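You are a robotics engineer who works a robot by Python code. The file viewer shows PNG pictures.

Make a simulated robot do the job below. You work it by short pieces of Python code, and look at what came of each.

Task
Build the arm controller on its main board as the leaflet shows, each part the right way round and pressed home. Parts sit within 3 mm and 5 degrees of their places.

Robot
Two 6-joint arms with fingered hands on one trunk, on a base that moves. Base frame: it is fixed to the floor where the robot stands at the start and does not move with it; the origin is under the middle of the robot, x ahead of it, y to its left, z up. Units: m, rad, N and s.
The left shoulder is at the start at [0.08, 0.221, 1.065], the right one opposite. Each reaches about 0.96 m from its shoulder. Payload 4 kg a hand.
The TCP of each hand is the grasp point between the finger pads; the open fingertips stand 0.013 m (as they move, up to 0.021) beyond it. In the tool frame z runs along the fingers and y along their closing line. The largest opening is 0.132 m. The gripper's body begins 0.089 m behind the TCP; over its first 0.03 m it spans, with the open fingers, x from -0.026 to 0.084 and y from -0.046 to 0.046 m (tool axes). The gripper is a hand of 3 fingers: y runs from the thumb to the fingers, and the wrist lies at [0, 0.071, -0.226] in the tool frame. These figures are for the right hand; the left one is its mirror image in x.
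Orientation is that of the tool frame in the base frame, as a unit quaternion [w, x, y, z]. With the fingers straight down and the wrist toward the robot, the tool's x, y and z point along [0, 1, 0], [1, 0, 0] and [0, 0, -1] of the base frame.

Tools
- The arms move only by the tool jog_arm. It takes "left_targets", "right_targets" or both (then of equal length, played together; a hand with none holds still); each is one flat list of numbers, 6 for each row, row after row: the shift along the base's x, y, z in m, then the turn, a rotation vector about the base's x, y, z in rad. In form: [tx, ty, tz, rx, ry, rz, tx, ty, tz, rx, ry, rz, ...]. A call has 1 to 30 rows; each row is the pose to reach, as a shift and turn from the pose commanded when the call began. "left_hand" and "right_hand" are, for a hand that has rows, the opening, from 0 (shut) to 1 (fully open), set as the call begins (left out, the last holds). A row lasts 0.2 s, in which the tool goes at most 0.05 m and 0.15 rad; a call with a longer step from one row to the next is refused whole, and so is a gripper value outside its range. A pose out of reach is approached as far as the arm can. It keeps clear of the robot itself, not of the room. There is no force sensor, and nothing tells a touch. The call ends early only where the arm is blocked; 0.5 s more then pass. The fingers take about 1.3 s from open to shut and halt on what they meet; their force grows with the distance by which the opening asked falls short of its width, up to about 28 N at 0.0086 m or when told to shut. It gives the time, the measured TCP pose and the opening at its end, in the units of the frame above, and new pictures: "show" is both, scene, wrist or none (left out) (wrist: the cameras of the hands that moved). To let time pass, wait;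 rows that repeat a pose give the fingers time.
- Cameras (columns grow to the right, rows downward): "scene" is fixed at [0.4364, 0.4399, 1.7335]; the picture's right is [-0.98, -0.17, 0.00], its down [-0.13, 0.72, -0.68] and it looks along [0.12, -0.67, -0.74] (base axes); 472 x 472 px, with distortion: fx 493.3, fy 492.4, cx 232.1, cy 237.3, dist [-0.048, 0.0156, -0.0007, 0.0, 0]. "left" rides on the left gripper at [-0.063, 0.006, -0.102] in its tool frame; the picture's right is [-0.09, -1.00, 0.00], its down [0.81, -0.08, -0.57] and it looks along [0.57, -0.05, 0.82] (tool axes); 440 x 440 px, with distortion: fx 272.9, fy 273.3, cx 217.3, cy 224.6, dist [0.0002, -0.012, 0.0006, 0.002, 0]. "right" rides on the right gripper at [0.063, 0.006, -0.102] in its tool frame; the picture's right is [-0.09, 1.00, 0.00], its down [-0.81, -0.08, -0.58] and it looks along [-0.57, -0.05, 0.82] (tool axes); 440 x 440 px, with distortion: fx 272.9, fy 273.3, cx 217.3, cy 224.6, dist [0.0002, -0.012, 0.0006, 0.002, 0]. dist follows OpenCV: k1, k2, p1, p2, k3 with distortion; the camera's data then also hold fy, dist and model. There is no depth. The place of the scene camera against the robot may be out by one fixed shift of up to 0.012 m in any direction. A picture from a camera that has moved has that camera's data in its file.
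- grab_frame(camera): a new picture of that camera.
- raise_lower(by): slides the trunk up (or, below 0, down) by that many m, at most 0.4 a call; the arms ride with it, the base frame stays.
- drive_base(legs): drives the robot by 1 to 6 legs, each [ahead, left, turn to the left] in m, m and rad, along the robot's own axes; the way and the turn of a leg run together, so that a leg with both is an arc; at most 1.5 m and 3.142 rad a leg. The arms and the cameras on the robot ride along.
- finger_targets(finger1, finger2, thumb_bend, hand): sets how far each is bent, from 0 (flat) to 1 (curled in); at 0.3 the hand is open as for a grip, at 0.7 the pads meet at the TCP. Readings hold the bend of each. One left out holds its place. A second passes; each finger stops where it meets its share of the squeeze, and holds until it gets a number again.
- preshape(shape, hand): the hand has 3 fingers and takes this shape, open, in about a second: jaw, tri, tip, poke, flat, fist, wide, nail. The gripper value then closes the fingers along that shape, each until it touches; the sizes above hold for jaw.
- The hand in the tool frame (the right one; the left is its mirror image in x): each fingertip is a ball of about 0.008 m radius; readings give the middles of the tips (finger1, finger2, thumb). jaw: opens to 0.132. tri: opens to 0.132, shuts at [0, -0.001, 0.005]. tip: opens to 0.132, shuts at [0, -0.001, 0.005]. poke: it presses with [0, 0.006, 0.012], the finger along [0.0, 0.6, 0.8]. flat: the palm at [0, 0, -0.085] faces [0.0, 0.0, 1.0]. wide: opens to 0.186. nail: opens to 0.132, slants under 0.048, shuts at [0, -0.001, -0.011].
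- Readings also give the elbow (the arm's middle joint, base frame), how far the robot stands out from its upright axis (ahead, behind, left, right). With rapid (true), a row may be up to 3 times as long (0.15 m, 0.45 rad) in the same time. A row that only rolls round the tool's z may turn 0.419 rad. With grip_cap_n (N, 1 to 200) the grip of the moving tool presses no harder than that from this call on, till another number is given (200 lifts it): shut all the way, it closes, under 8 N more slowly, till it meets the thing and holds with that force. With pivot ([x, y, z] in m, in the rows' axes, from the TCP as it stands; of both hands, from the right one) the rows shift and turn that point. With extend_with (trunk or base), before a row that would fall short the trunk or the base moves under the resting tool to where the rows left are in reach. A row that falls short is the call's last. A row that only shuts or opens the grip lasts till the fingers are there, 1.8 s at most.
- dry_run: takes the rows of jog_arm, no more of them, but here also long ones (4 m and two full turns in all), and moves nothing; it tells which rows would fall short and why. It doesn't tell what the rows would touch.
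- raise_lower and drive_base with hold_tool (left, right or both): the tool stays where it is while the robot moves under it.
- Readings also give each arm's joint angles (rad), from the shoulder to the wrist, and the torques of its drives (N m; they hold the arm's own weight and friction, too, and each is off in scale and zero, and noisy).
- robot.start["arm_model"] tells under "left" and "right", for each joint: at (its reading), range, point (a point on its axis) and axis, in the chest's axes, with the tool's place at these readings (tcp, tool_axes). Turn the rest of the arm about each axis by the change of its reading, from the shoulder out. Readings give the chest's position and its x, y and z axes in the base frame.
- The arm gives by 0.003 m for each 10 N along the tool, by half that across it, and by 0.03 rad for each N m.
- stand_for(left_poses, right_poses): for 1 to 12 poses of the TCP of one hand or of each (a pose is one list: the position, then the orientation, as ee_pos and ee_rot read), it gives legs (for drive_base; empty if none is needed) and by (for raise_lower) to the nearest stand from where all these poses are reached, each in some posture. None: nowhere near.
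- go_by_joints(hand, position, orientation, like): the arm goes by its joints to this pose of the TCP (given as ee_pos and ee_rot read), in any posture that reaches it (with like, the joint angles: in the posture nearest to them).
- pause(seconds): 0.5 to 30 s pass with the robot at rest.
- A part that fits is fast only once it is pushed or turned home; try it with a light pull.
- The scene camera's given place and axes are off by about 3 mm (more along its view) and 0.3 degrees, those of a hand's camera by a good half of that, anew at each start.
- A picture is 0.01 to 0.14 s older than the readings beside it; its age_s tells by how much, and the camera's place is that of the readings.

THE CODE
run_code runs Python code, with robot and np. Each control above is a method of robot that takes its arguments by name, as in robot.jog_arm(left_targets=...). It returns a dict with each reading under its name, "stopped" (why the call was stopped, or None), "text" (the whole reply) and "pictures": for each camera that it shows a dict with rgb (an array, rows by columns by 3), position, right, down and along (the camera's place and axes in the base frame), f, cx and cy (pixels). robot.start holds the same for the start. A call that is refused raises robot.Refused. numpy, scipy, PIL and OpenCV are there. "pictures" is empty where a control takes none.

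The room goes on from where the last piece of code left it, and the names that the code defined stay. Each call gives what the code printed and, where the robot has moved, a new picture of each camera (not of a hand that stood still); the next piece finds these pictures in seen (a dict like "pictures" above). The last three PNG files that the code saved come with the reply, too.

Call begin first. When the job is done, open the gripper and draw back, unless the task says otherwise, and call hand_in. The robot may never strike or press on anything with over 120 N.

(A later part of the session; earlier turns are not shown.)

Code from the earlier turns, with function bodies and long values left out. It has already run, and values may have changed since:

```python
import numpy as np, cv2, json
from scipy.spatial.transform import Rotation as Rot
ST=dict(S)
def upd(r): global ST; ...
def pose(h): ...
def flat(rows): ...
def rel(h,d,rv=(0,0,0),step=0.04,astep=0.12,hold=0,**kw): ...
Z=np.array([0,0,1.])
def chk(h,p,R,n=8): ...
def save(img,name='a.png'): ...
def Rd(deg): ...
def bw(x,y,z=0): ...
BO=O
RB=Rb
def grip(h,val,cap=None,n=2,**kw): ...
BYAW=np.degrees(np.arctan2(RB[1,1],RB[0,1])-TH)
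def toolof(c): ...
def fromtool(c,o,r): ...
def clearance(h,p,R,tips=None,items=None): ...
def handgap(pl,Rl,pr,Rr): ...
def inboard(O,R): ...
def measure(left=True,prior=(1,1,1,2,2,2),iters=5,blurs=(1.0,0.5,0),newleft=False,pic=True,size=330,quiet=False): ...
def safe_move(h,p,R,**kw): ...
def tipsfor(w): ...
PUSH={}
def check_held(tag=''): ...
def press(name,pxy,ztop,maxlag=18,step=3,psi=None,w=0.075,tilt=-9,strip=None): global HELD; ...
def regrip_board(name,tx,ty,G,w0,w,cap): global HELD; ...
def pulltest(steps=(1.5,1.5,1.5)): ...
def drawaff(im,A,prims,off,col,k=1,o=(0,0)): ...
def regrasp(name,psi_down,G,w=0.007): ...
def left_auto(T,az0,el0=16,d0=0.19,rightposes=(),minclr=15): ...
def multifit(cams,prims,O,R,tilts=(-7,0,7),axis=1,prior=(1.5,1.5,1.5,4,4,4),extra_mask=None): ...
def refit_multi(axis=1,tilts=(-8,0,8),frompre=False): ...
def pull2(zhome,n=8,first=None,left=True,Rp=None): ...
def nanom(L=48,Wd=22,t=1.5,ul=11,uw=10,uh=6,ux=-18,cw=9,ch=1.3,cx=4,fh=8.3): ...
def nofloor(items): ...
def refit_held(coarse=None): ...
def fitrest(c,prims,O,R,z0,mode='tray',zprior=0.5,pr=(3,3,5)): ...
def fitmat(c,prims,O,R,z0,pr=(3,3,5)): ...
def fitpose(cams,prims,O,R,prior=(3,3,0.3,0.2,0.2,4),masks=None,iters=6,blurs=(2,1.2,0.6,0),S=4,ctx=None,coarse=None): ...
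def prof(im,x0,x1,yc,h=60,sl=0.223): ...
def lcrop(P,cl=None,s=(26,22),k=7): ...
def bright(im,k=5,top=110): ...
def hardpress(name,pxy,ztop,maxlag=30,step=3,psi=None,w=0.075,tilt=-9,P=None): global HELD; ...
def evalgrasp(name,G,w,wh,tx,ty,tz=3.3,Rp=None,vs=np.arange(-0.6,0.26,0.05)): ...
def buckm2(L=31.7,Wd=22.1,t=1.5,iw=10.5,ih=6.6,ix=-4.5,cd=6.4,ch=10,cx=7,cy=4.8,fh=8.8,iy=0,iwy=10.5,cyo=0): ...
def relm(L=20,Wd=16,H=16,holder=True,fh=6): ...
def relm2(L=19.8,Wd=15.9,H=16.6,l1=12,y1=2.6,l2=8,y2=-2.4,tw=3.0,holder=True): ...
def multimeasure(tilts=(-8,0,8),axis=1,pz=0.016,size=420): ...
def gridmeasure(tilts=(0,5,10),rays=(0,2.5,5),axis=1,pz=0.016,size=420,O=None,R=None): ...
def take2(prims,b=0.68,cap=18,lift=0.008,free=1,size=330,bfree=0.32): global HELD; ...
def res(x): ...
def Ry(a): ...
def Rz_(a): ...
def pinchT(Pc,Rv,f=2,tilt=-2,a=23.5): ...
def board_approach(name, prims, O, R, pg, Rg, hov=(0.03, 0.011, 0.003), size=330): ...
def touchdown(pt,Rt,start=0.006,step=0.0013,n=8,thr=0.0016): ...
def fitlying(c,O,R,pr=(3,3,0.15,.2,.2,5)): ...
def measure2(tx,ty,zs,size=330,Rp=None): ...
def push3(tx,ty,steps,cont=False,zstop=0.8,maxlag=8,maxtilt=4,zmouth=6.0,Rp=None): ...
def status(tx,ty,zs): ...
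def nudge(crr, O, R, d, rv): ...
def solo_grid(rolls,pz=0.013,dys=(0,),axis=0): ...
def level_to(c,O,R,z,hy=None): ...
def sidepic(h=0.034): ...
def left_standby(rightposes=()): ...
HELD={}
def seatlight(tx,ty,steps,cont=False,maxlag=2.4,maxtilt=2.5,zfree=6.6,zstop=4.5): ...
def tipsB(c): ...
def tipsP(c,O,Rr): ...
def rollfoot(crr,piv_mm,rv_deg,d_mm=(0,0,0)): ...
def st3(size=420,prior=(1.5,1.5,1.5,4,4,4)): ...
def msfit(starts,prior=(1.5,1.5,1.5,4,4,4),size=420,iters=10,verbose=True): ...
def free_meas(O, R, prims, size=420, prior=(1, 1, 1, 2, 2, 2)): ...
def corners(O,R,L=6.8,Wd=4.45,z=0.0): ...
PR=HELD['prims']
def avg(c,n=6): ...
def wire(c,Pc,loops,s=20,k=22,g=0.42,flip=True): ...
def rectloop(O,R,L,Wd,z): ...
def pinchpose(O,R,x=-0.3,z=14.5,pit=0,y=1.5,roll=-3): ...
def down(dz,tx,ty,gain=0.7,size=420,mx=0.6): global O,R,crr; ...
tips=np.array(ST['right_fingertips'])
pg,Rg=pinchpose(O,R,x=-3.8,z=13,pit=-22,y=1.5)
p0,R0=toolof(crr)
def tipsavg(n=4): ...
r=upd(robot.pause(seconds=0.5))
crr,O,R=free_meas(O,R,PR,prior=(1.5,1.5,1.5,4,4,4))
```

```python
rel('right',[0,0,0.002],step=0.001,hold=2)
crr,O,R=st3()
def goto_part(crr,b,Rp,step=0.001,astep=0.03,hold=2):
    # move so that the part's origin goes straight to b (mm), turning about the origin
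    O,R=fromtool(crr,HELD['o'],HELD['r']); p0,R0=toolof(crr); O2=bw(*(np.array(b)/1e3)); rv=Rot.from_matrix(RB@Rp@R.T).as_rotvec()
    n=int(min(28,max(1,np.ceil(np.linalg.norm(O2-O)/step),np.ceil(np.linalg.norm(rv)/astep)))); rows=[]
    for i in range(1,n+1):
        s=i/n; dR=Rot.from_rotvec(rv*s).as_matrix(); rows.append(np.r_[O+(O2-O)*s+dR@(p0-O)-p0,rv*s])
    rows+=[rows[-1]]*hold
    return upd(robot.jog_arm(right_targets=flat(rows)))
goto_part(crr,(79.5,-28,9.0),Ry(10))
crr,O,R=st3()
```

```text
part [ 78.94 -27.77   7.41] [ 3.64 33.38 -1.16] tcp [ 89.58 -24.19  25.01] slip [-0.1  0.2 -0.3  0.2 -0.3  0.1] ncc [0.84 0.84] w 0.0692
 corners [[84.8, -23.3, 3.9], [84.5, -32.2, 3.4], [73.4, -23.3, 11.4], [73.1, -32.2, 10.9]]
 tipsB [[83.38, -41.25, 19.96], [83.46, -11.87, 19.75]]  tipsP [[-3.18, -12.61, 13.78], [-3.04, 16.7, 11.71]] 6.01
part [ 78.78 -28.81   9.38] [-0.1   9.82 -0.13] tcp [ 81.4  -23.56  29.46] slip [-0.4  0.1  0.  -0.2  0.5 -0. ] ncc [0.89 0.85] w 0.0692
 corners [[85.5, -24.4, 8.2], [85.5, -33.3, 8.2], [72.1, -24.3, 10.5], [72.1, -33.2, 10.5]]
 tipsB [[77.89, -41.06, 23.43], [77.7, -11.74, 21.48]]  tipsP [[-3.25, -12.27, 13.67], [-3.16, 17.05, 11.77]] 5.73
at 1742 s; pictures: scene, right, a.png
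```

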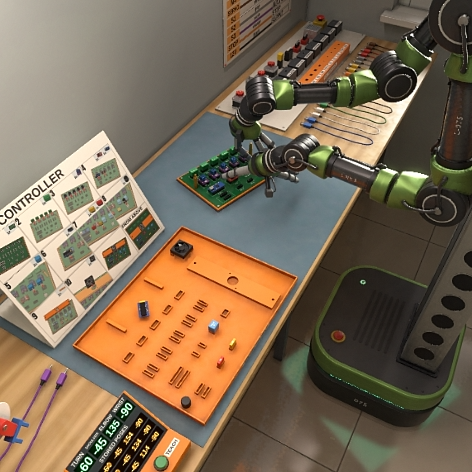

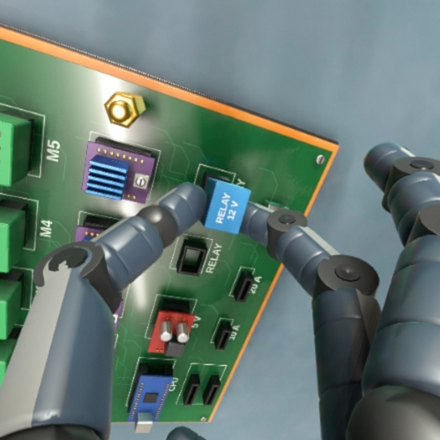

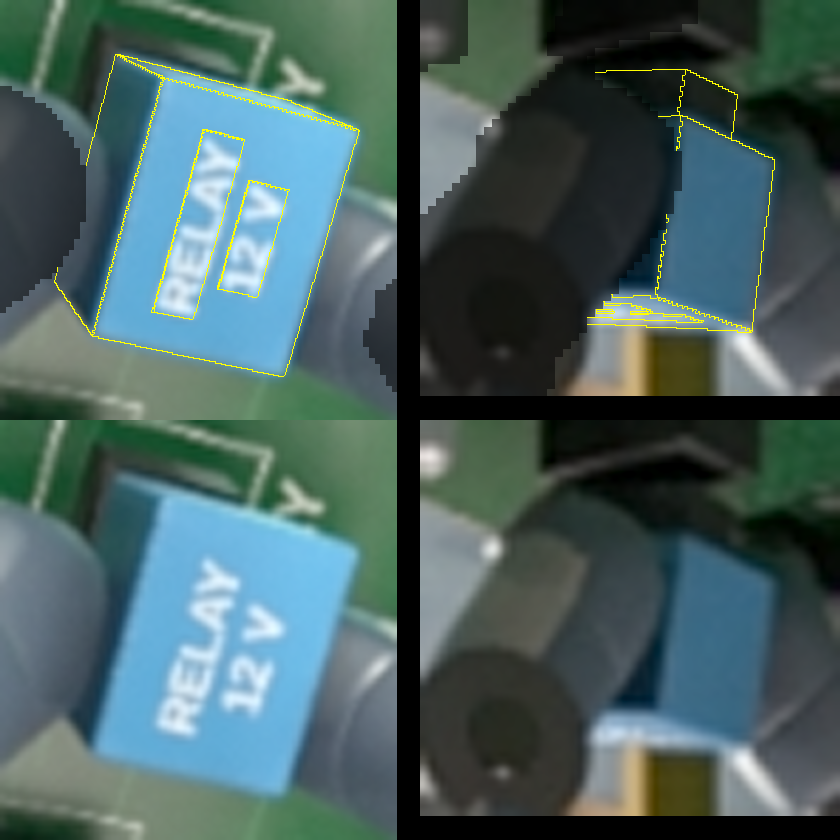

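```python
PUSH['cmd']=(RB.T@(toolof(crr)[0]-BO))[2]*1000
b,a=down(0.0,79.5,-28.0,gain=0.9,mx=1.0)
b,a=down(0.6,79.5,-28.0,gain=0.6,mx=0.5)
if abs(b[1]+28)<0.3 and b[0]<79.9:
    for dz in (1.0,1.0):
        b,a=down(dz,79.6,-28.0,gain=0.5,mx=0.3)
        if abs(a[1]-10)>2.5 or abs(a[0])>2.5: break
```

```text
part [ 79.79 -27.63   9.35] [ 0.2  9.6 -0.1] tcp [ 82.3 -22.5  29.5] lag 0.0 tipsP [[-3.3, -12.3, 13.7], [-3.2, 17.0, 11.8]] [12.83, -0.21, 5.73]
part [ 80.26 -27.43   8.82] [ 0.4  9.6 -0.3] tcp [ 82.8 -22.4  28.8] lag -0.1 tipsP [[-3.3, -12.4, 13.6], [-3.2, 16.9, 11.5]] [13.8, 0.07, 5.81]
at 1744 s; pictures: scene, a.png
```

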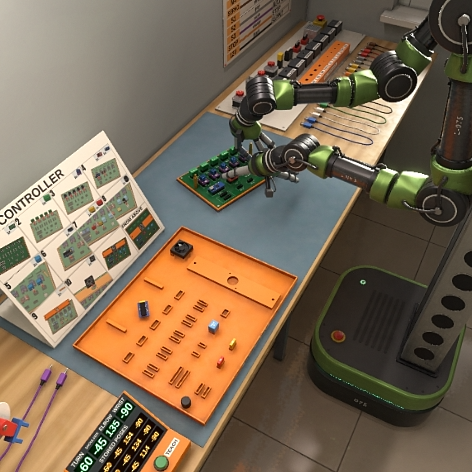

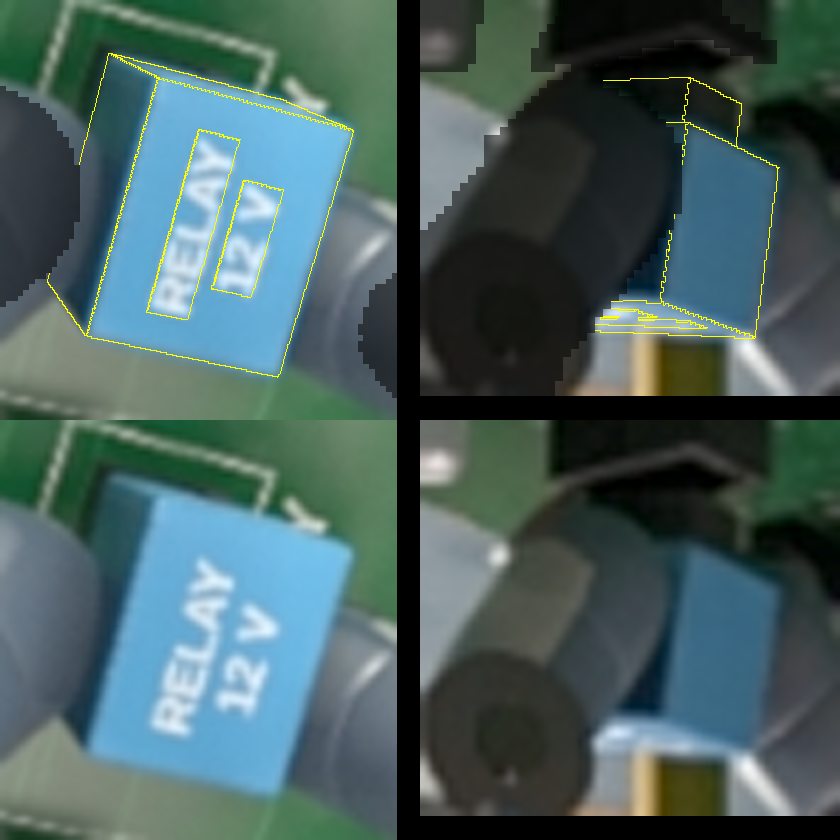

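```python
for k in range(5):
    b,a=inboard(O,R)
    if abs(b[1]+28)<0.22 and 79.2<b[0]<79.85: break
    b,a=down(0.0,79.55,-28.0,gain=0.5,mx=0.5)
```

```text
part [ 79.96 -28.5    9.03] [ 0.9  9.6 -0.2] tcp [ 82.5 -23.7  29. ] lag 0.2 tipsP [[-3.3, -12.5, 13.8], [-3.2, 16.8, 11.4]] [13.2, -0.39, 6.31]
part [ 79.16 -28.26   9.12] [ 0.5  9.7 -0.3] tcp [ 81.7 -23.3  29.2] lag 0.3 tipsP [[-3.2, -12.4, 13.7], [-3.2, 16.9, 11.6]] [13.3, -0.68, 5.42]
part [ 79.01 -28.15   9.2 ] [ 0.6  9.8 -0.2] tcp [ 81.6 -23.2  29.2] lag 0.3 tipsP [[-3.2, -12.4, 13.7], [-3.2, 16.9, 11.5]] [13.28, -0.41, 5.32]
part [ 79.61 -27.64   9.37] [ 0.2  9.6 -0.2] tcp [ 82.1 -22.5  29.4] lag 0.5 tipsP [[-3.3, -12.3, 13.6], [-3.2, 17.0, 11.6]] [13.63, -0.45, 6.4]
part [ 79.66 -27.61   9.37] [ 0.1  9.6 -0.1] tcp [ 82.2 -22.5  29.4] lag 0.5 tipsP [[-3.3, -12.3, 13.6], [-3.2, 17.0, 11.7]] [13.5, -0.58, 5.81]
at 1747 s; pictures: scene, a.png
```

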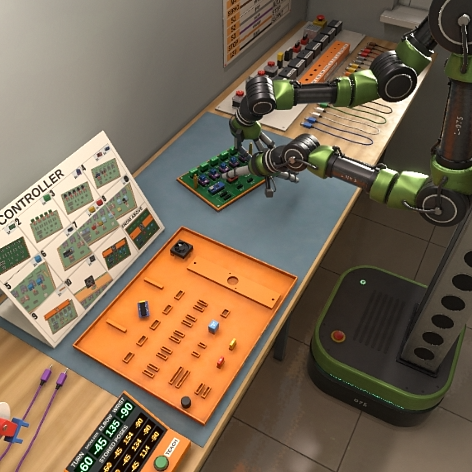

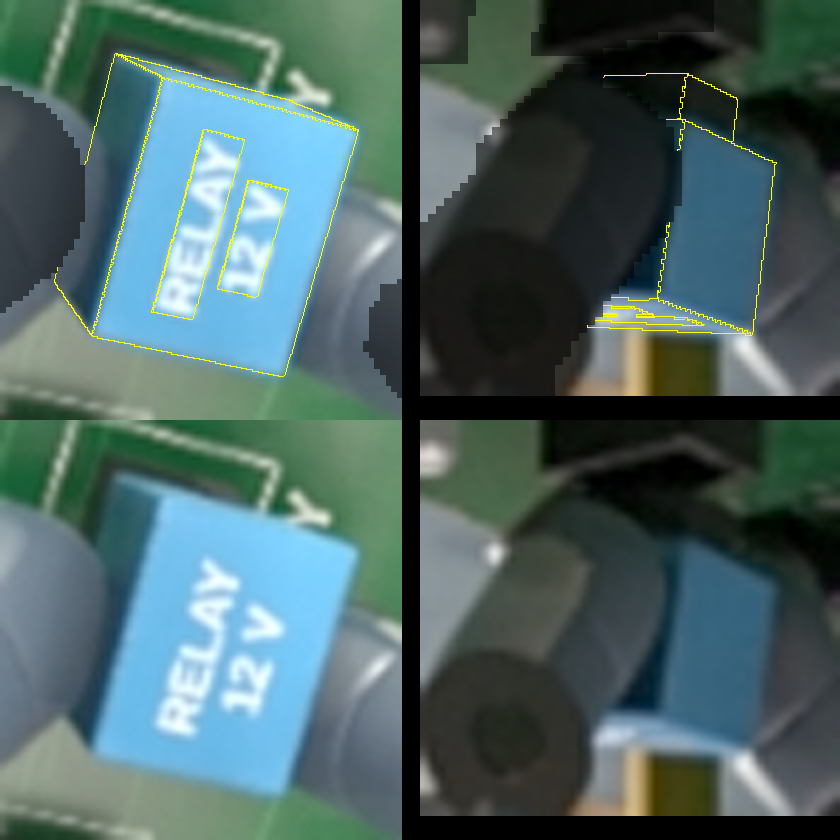

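```python
for dz in (1.0,1.0,1.0):
    b,a=down(dz,79.6,-28.0,gain=0.3,mx=0.15)
    if abs(a[1]-9.7)>2.5 or abs(a[0])>2.5: break
```

```text
part [ 79.51 -27.45   8.64] [ 0.5  9.6 -0.3] tcp [ 82.  -22.5  28.6] lag 0.7 tipsP [[-3.3, -12.4, 13.6], [-3.2, 16.9, 11.5]] [13.4, -0.37, 5.43]
part [ 79.93 -27.91   8.04] [ 0.9  9.9 -0.2] tcp [ 82.5 -23.1  27.9] lag 1.0 tipsP [[-3.3, -12.5, 13.6], [-3.2, 16.8, 11.2]] [13.35, -0.2, 5.61]
part [ 79.95 -27.92   6.85] [ 1.2  8.7 -0.1] tcp [ 82.2 -23.   26.4] lag 0.5 tipsP [[-3.9, -13.8, 14.2], [-3.6, 15.4, 11.5]] [12.36, -0.4, 4.85]
at 1749 s; pictures: scene, right, a.png
```

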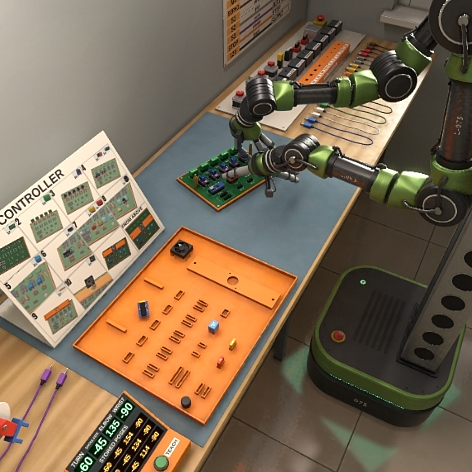

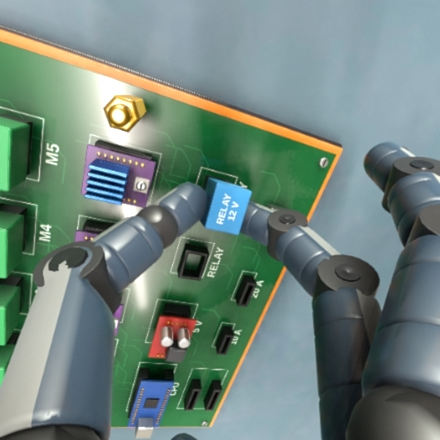

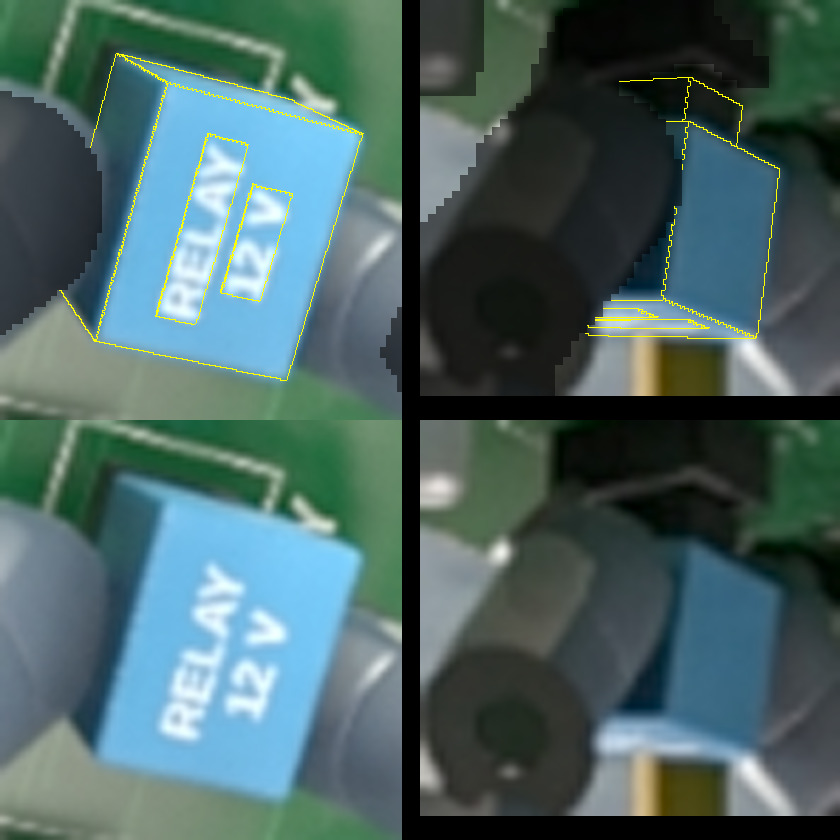

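```python
def down2(dz,hx,hy,gain=0.4,mx=0.3,size=420,hold=1):
    global crr,O,R
    tc=RB.T@(toolof(crr)[0]-BO)*1000
    r=rel('right',RB@np.array([np.clip((hx-tc[0])*gain,-mx,mx),np.clip((hy-tc[1])*gain,-mx,mx),-dz])*1e-3,step=0.003,hold=hold)
    PUSH['cmd']-=dz
    crr,O,R=measure(True,prior=(1.5,1.5,1.5,4,4,4),iters=8,blurs=(1.5,1,0.5,0),size=size,quiet=True)
    b,a=inboard(O,R); tc=RB.T@(toolof(crr)[0]-BO)*1000; PUSH['lag']=tc[2]-PUSH['cmd']
    print('part',np.round(b,2),np.round(a,1),'tcp',np.round(tc,1),'lag %.1f'%PUSH['lag'],'dz %.1f'%(tc[2]-b[2]),'tipsP',np.round(tipsP(crr,O,R)[1:],1).tolist(),ST['right_joint torques'][1:4:2])
    return b,a
for dz in (1.2,1.2,1.2):
    b,a=down2(dz,82.4,-23.1)
    if not(2.5<a[1]<14) or abs(a[0])>4.5: break
```

```text
part [ 79.93 -27.85   6.65] [ 1.5  8.6 -0.2] tcp [ 82.2 -23.   26.2] lag 1.5 dz 19.5 tipsP [[-3.9, -13.8, 14.3], [-3.6, 15.5, 11.4]] [12.8, 4.61]
part [ 79.88 -28.06   6.13] [1.2 8.2 0. ] tcp [ 82.  -23.   25.4] lag 1.9 dz 19.3 tipsP [[-3.9, -13.6, 14.0], [-3.5, 15.7, 11.3]] [12.11, 4.81]
part [ 79.89 -28.07   5.86] [1.8 8.  0.1] tcp [ 81.9 -23.1  24.9] lag 2.7 dz 19.1 tipsP [[-3.9, -13.6, 13.9], [-3.5, 15.7, 10.9]] [11.1, 3.6]
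at 1751 s; pictures: scene, a.png
```

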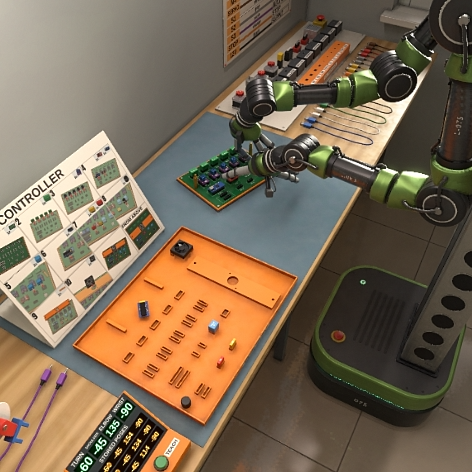

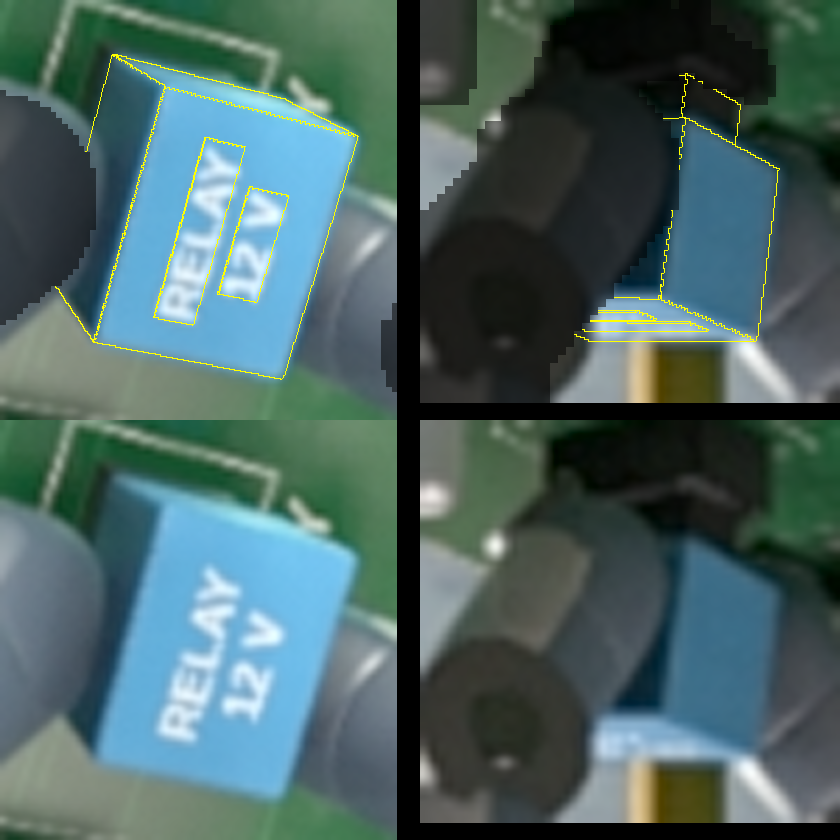

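```python
for dz in (1.3,1.3,1.3,1.3):
    b,a=down2(dz,82.2,-23.1)
    if not(2.0<a[1]<13) or abs(a[0])>4.5 or PUSH['lag']>8 or b[2]<3: break
```

```text
part [ 79.48 -29.3    4.2 ] [-1.1 10.8 -1.1] tcp [ 82.5 -23.4  21.3] lag 0.4 dz 17.1 tipsP [[-3.9, -11.6, 12.7], [-3.6, 17.3, 10.4]] [12.46, 5.8]
part [ 79.53 -28.4    5.51] [-4.1  4.4 -1. ] tcp [ 81.2 -21.8  21.1] lag 1.5 dz 15.6 tipsP [[-2.7, -11.8, 8.7], [-2.4, 16.5, 9.2]] [11.48, 4.73]
part [ 79.98 -28.13   5.63] [-3.5  4.2 -1.1] tcp [ 81.5 -22.   20.9] lag 2.5 dz 15.2 tipsP [[-2.7, -12.2, 8.4], [-2.4, 16.1, 8.6]] [10.08, 3.62]
part [ 80.04 -28.16   5.65] [-3.8  3.8 -1.2] tcp [ 81.6 -22.   20.4] lag 3.4 dz 14.8 tipsP [[-2.6, -12.1, 7.9], [-2.4, 16.2, 8.2]] [9.95, 3.82]
at 1754 s; pictures: scene, right, a.png
```

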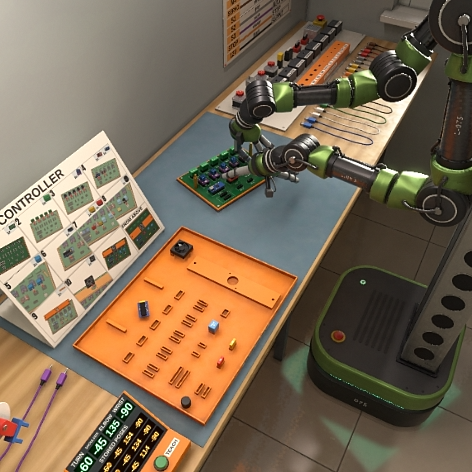

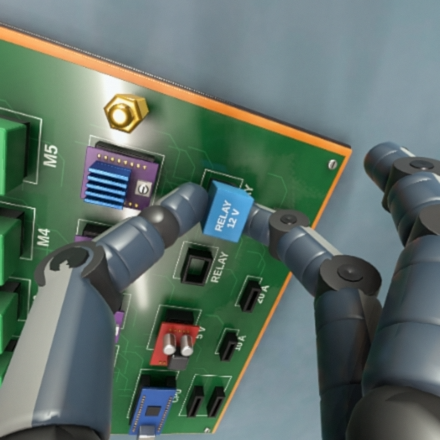

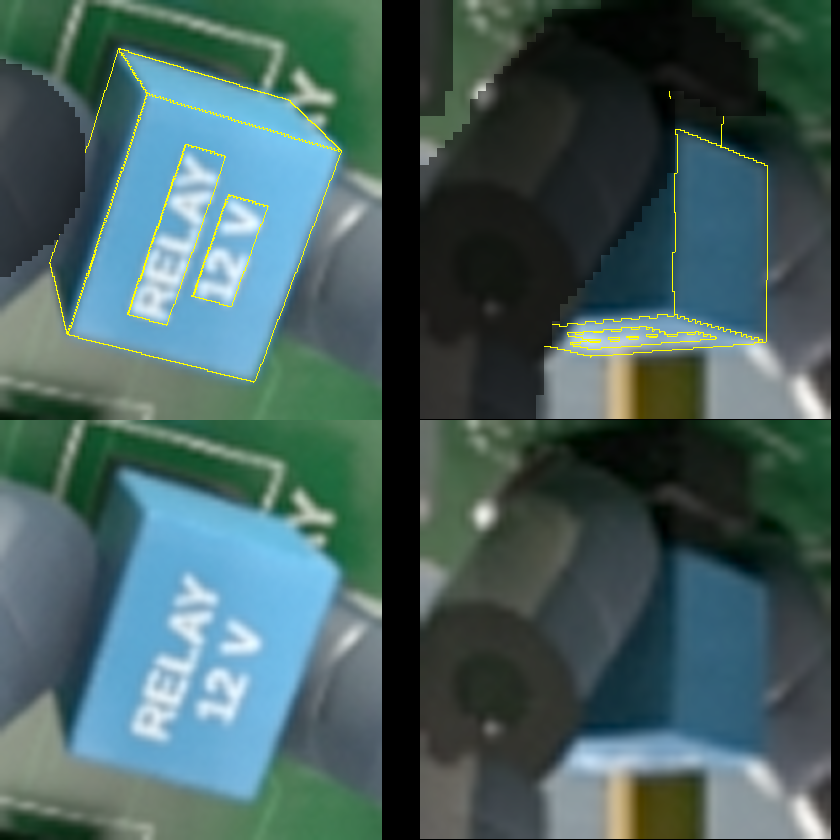

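```python
for dz in (-1.3,-1.3,-1.3):
    b,a=down2(dz,81.7,-22.6)
```

```text
part [ 80.08 -28.09   5.63] [-3.6  4.  -1.1] tcp [ 81.6 -22.   20.4] lag 2.1 dz 14.8 tipsP [[-2.6, -12.1, 7.9], [-2.4, 16.2, 8.2]] [9.75, 3.86]
part [ 79.91 -31.72   5.1 ] [-11.2   4.4  -0.4] tcp [ 83.  -24.3  20.3] lag 0.6 dz 15.2 tipsP [[-2.8, -10.5, 8.6], [-2.6, 18.8, 12.6]] [12.46, 5.21]
part [ 79.94 -28.84   5.66] [-5.4  7.6 -1.2] tcp [ 82.8 -23.3  21.4] lag 0.5 dz 15.8 tipsP [[-2.0, -13.0, 8.2], [-3.1, 16.0, 9.5]] [11.98, 5.33]
at 1756 s; pictures: scene, a.png
```

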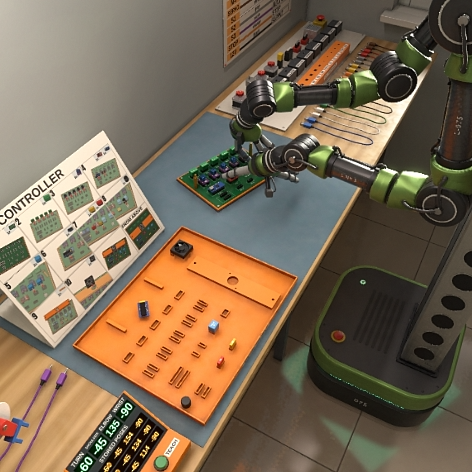

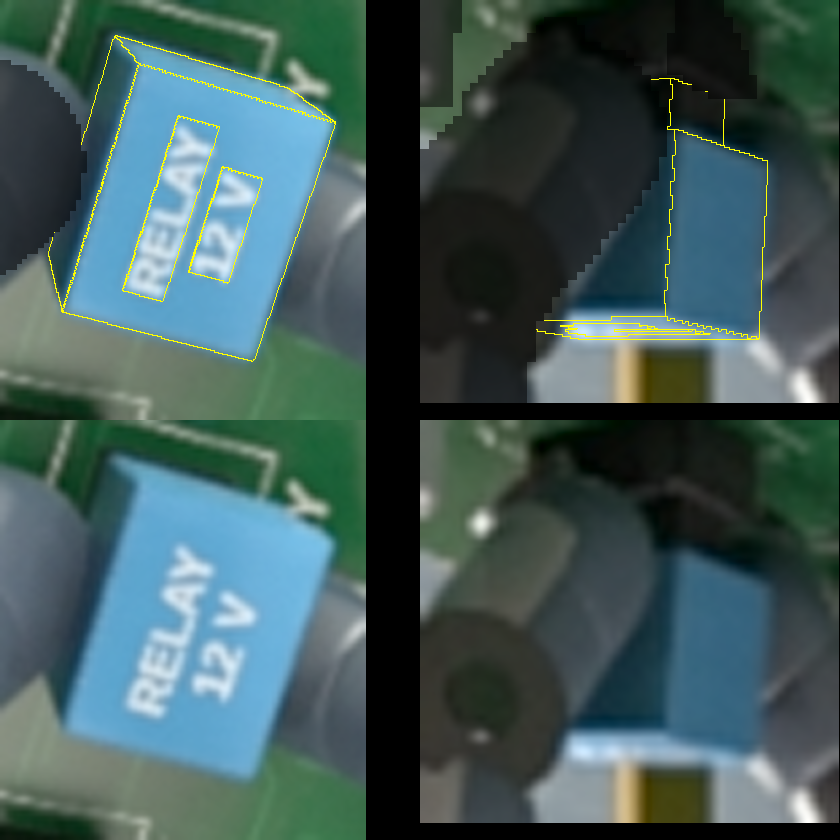

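```python
crr,O,R=msfit([((80,-28,5.7),(-3,5,-1)),((80,-28,6.5),(0,8,-1)),((80,-28,7.2),(-2,8,0))])
print(corners(O,R,z=1.3).tolist(),tipsP(crr,O,R).tolist())
```

```text
[7.46 5.55] [ 80.   -27.95   5.7 ] [-3.39  7.67 -1.4 ]
[7.38 5.59] [ 79.89 -28.23   5.72] [-4.06  8.03 -1.4 ]
[7.39 5.63] [ 79.92 -28.27   5.74] [-4.17  7.91 -1.34]
[[86.9, -23.9, 5.7], [86.7, -32.8, 6.4], [73.4, -23.5, 7.6], [73.3, -32.4, 8.3]] [[40.15, -56.02, 27.65], [-2.0, -13.45, 8.37], [-3.12, 15.64, 9.0]]
at 1756 s; pictures: a.png
```

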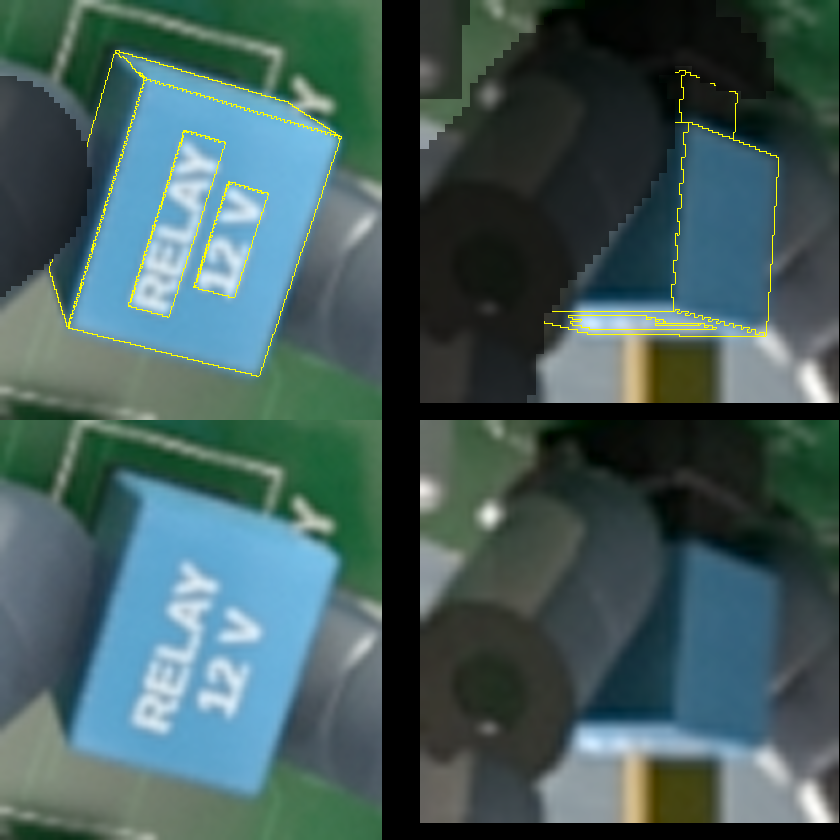

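```python
rel('right',RB@np.array([-1.0,-0.5,-1.5])*1e-3,step=0.002,hold=2); PUSH['cmd']-=1.5
crr,O,R=st3()
crr,O,R=msfit([((80,-28,5.7),(-2,3,-1))])
```

```text
part [ 79.9  -28.19   5.62] [-3.19  2.74 -0.83] tcp [ 82.05 -23.58  20.3 ] slip [-0.2 -0.8  1.  -4.7  2.5  0.7] ncc [0.89 0.88] w 0.0696
 corners [[86.8, -23.9, 5.0], [86.6, -32.7, 5.5], [73.2, -23.6, 5.7], [73.1, -32.5, 6.2]]
 tipsB [[78.07, -41.26, 14.12], [77.61, -12.18, 12.78]]  tipsP [[-2.02, -13.55, 7.67], [-2.88, 15.55, 7.91]] 5.09
[7.91 5.57] [ 80.08 -28.11   5.67] [-3.07  2.15 -0.76]
at 1757 s; pictures: scene, a.png
```

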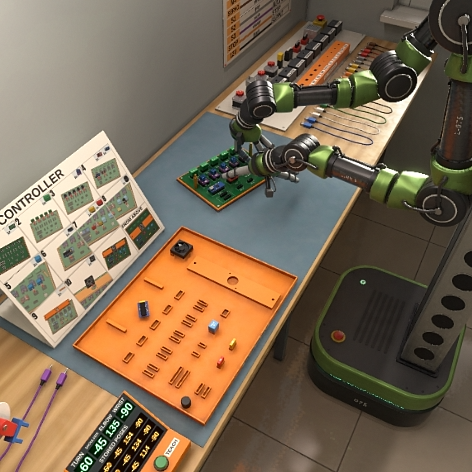

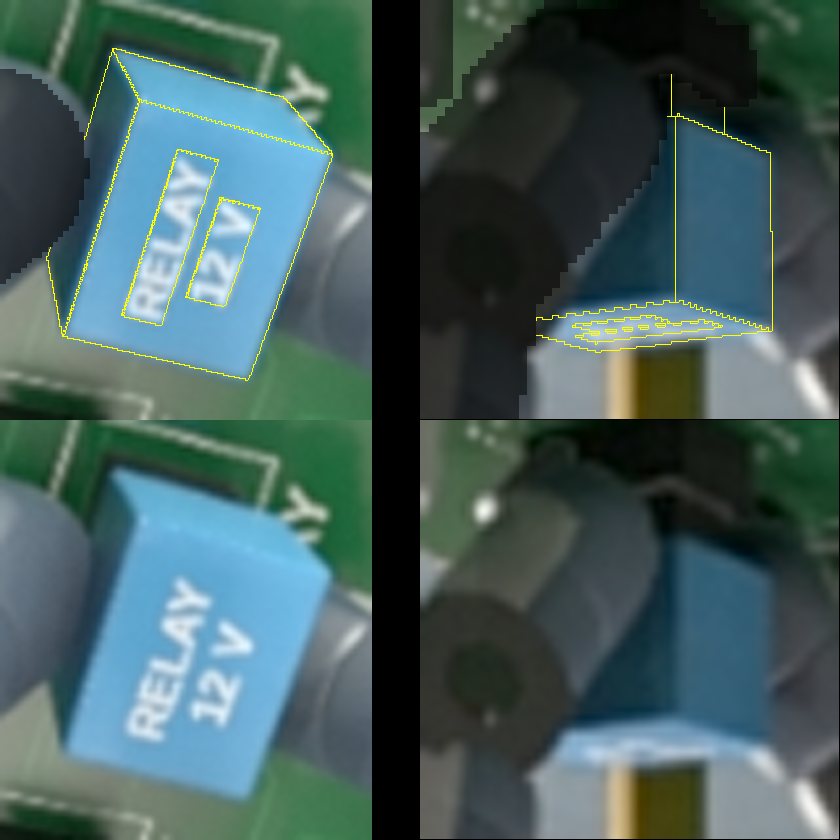

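```python
for bb in (0.672,0.664,0.655):
    r=upd(robot.finger_targets(hand='right',finger2=bb,thumb_bend=bb)); r=upd(robot.pause(seconds=0.5))
    crr,O,R=free_meas(O,R,PR,prior=(1.5,1.5,1.5,5,5,3))
    b,a=inboard(O,R)
    if b[2]>6.3 or np.abs(a).max()>7: break
```

```text
part [ 80.13 -28.27   5.99] [ 0.    8.56 -0.26] tcp [ 82.31 -24.47  18.95] slip [-0.2  0.1  0.3  3.2 -6.4  0.3] ncc [0.9  0.87] w 0.0711
 corners [[86.9, -23.9, 5.0], [86.8, -32.8, 5.0], [73.4, -23.8, 7.0], [73.4, -32.7, 7.0]]
 tipsB [[78.42, -41.5, 14.47], [78.22, -11.13, 11.97]]  tipsP [[-2.89, -13.24, 8.14], [-2.85, 17.14, 5.62]] 5.77
at 1759 s; pictures: scene, a.png
```

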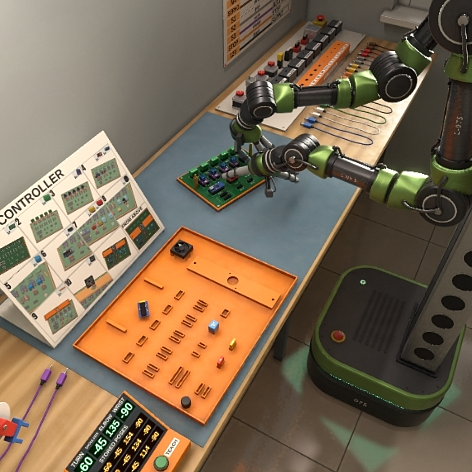

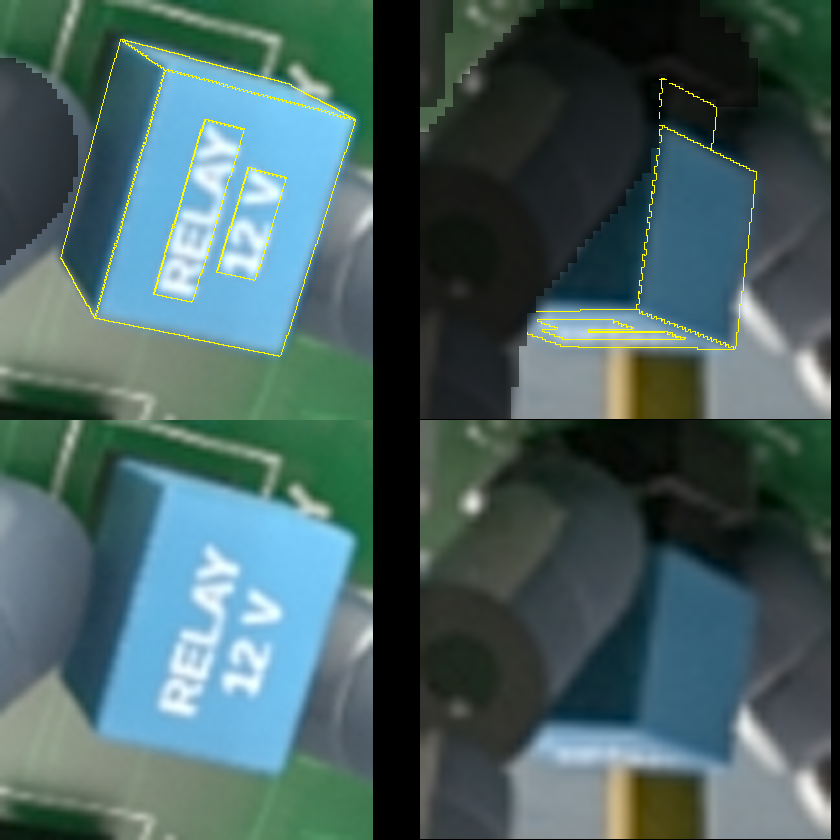

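```python
r=upd(robot.finger_targets(hand='right',finger2=0.657,thumb_bend=0.657)); r=upd(robot.pause(seconds=0.6))
crr,O,R=free_meas(O,R,PR,prior=(1.5,1.5,1.5,5,5,3))
crr,O,R=msfit([((80,-28,6.0),(0,9,0)),((79.5,-28,6.3),(0,18,0)),((78.5,-28.2,6.9),(0,32,0))])
print(corners(O,R,z=1.3).tolist(),tipsP(crr,O,R).tolist())
```

```text
part [ 80.56 -27.73   6.09] [ 1.81 14.07 -0.25] tcp [ 82.2  -24.68  19.37] slip [ 0.2 -0.7  0.1  3.3 -4.8 -0.1] ncc [0.9  0.88] w 0.0736
 corners [[87.2, -23.3, 4.6], [87.1, -32.2, 4.3], [74.0, -23.3, 7.9], [73.9, -32.2, 7.6]]
 tipsB [[78.67, -44.77, 15.99], [76.81, -9.87, 12.02]]  tipsP [[-4.24, -16.74, 9.69], [-5.09, 18.0, 4.27]] 6.15
[6.75 4.57] [ 80.27 -27.87   6.06] [ 1.52 14.95 -0.52]
[6.72 4.3 ] [ 79.94 -28.05   6.07] [ 1.11 15.74 -0.65]
[15.97  7.4 ] [ 77.06 -30.58   3.87] [-2.76 34.73  2.59]
[[86.9, -23.7, 5.6], [86.8, -32.6, 5.4], [73.8, -23.6, 9.2], [73.7, -32.5, 9.1]] [[34.46, -55.64, 35.11], [-3.77, -16.56, 9.55], [-4.78, 18.23, 4.5]]
at 1760 s; pictures: scene, a.png
```

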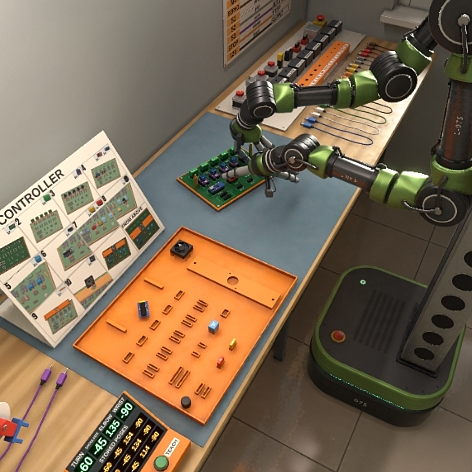

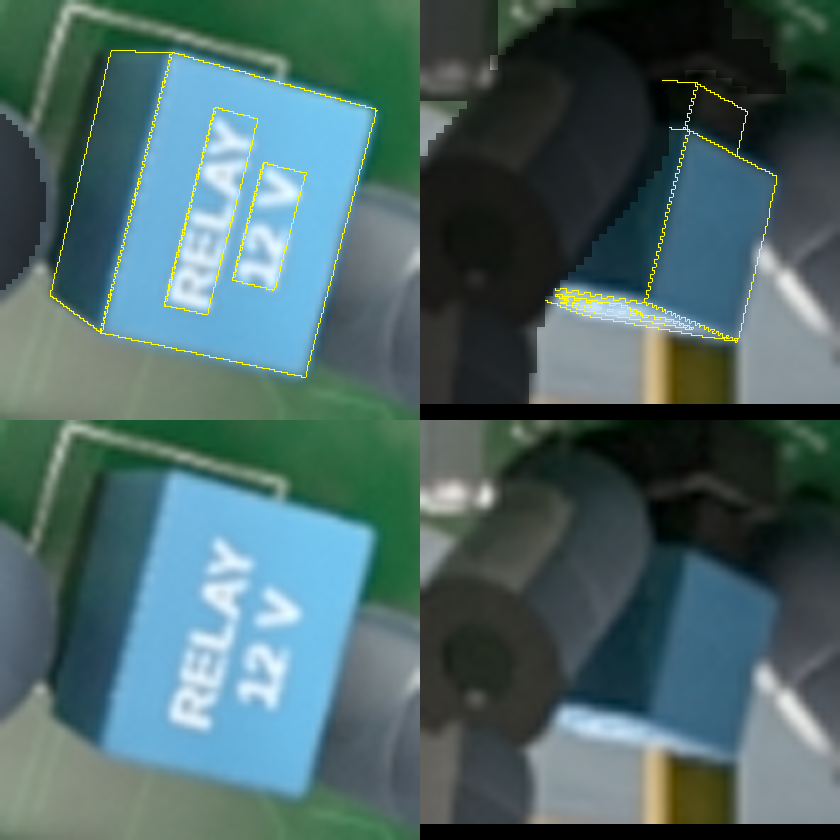

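```python
rel('right',[0,0,0.002],step=0.002,hold=1)
r=upd(robot.finger_targets(hand='right',finger2=0.635,thumb_bend=0.64)); r=upd(robot.pause(seconds=0.5))
rel('right',RB@np.array([2,0,28])*1e-3,step=0.006,hold=2)
crr,O,R=free_meas(O,R,PR)
r=upd(robot.preshape(shape='jaw',hand='right')) if False else None
Rt=Rd(BYAW+180)@Rot.from_rotvec([np.radians(3),0,0]).as_matrix()
th=np.array([0,-0.046,0.0045])
pt=bw(0.081,-0.028,0.031+0.008+0.015)-Rt@th
print(chk('right',pt,Rt)[0],handgap(*pose('left'),pt,Rt),handgap(*pose('left'),pt-Z*0.025+RB@np.array([-0.006,0,0]),Rt),clearance('right',pt-Z*0.025,Rt,tips=tipsfor(0.075)))
print(tipsfor(0.075))
```

```text
part [ 79.6  -27.46   6.08] [ 2.55 16.39 -0.47] tcp [ 83.84 -24.76  48.82] slip [ 0.7 -0.1  0.  -0.4 -1.6 -0. ] ncc [0.89 0.85] w 0.0754
 corners [[86.2, -23.0, 4.4], [86.1, -31.9, 4.0], [73.1, -23.0, 8.2], [73.0, -31.9, 7.8]]
 tipsB [[80.79, -47.74, 46.04], [77.15, -8.47, 41.68]]  tipsP [[-10.1, -18.53, 39.54], [-12.43, 20.46, 32.57]] 5.85
0.43 -0.1 2.3 (12.0, 'fix:sR2', 13)
[[ 0.012   0.0453  0.005 ]
 [-0.012   0.0453  0.005 ]
 [ 0.     -0.0467  0.004 ]]
at 1764 s; pictures: scene, right, a.png
```

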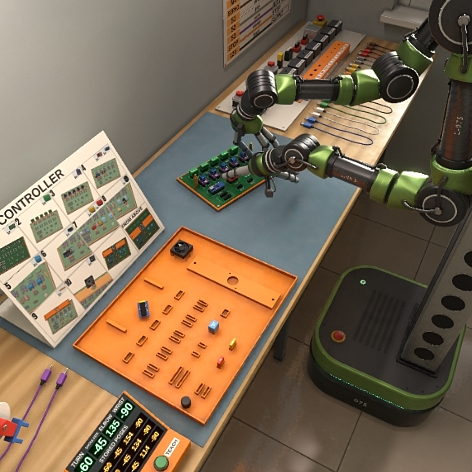

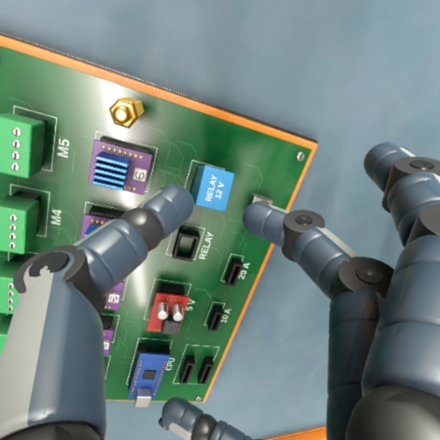

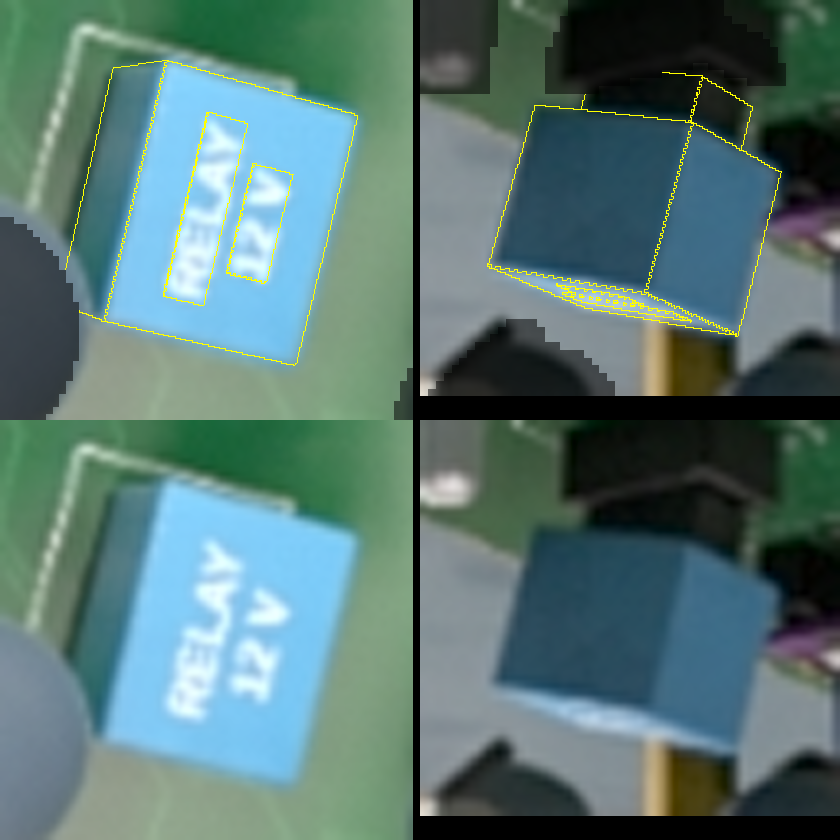

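```python
for dpsi in (0,10,20,30,40):
    Rt=Rd(BYAW+180+dpsi)@Rot.from_rotvec([np.radians(3),0,0]).as_matrix()
    pt=bw(0.081,-0.028,0.031+0.008+0.015)-Rt@th
    print(dpsi,chk('right',pt,Rt)[0],handgap(*pose('left'),pt,Rt),handgap(*pose('left'),pt-Z*0.025+RB@np.array([-0.006,0,0]),Rt),clearance('right',pt-Z*0.025,Rt,tips=tipsfor(0.075)))
```

```text
0 0.43 -0.1 2.3 (12.0, 'fix:sR2', 13)
10 0.41 0.8 -6.8 (12.0, 'fix:sR2', 14)
20 0.38 18.3 9.3 (12.0, 'fix:sR2', 14)
30 0.35 39.3 29.2 (12.0, 'fix:sR2', 14)
40 0.11 49.0 39.6 (12.0, 'fix:sR2', 14)
at 1764 s; pictures: none, as the robot has not moved
```

```python
rel('right',[0,0,0.012],step=0.01,hold=1)
grip('right',0.075/0.132,cap=200,n=4); print(ST['right_fingertips'],ST['right_shape'])
Rt=Rd(BYAW+180+27)@Rot.from_rotvec([np.radians(3),0,0]).as_matrix()
def thumbB(c): 
    p,Rr=toolof(c); return RB.T@(p+Rr@TH0-BO)*1000
TH0=np.array([0,-0.0467,0.004])
ball=O+R@np.array([-5.5,0,24.1+8])*1e-3
print('ball at contact',np.round(RB.T@(ball-BO)*1000,1))
pt=ball+Z*0.008-Rt@TH0
safe_move('right',pt+Z*0.008,Rt); safe_move('right',pt,Rt,step=0.005,hold=2)
crr,O,R=free_meas(O,R,PR)
print('thumb',np.round(thumbB(crr),1))
cl=HELD['cams'][1]
bl=BO+RB@thumbB(crr)/1000
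circ=[bl+0.008*(np.cos(t)*np.array(cl['right'])+np.sin(t)*np.array(cl['down'])) for t in np.linspace(0,6.28,40)]
save(wire(cl,bw(0.082,-0.028,0.035),[(circ,(255,255,0))],s=45,k=9,g=0.6),'b.png')
```

```text
[[0.0129, 0.0455, 0.0042], [-0.0123, 0.045, 0.0048], [0.0004, -0.046, 0.0036]] jaw
ball at contact [ 83.4 -28.9  38.4]
part [ 79.46 -27.83   6.06] [ 1.9  16.44 -0.67] tcp [103.52 -70.38  47.14] slip [-0.2  0.3 -0.   0.4  0.5 -0.1] ncc [0.84 0.84] w 0.0741
 corners [[86.1, -23.4, 4.3], [85.9, -32.3, 4.0], [73.0, -23.3, 8.1], [72.9, -32.2, 7.8]]
 tipsB [[112.96, -115.76, 40.02], [82.86, -29.14, 45.88]]  tipsP [[23.1, -86.28, 45.05], [-8.01, -0.02, 39.18]] 6.39
thumb [ 82.2 -28.7  45.5]
at 1768 s; pictures: scene, right, a.png, b.png
```

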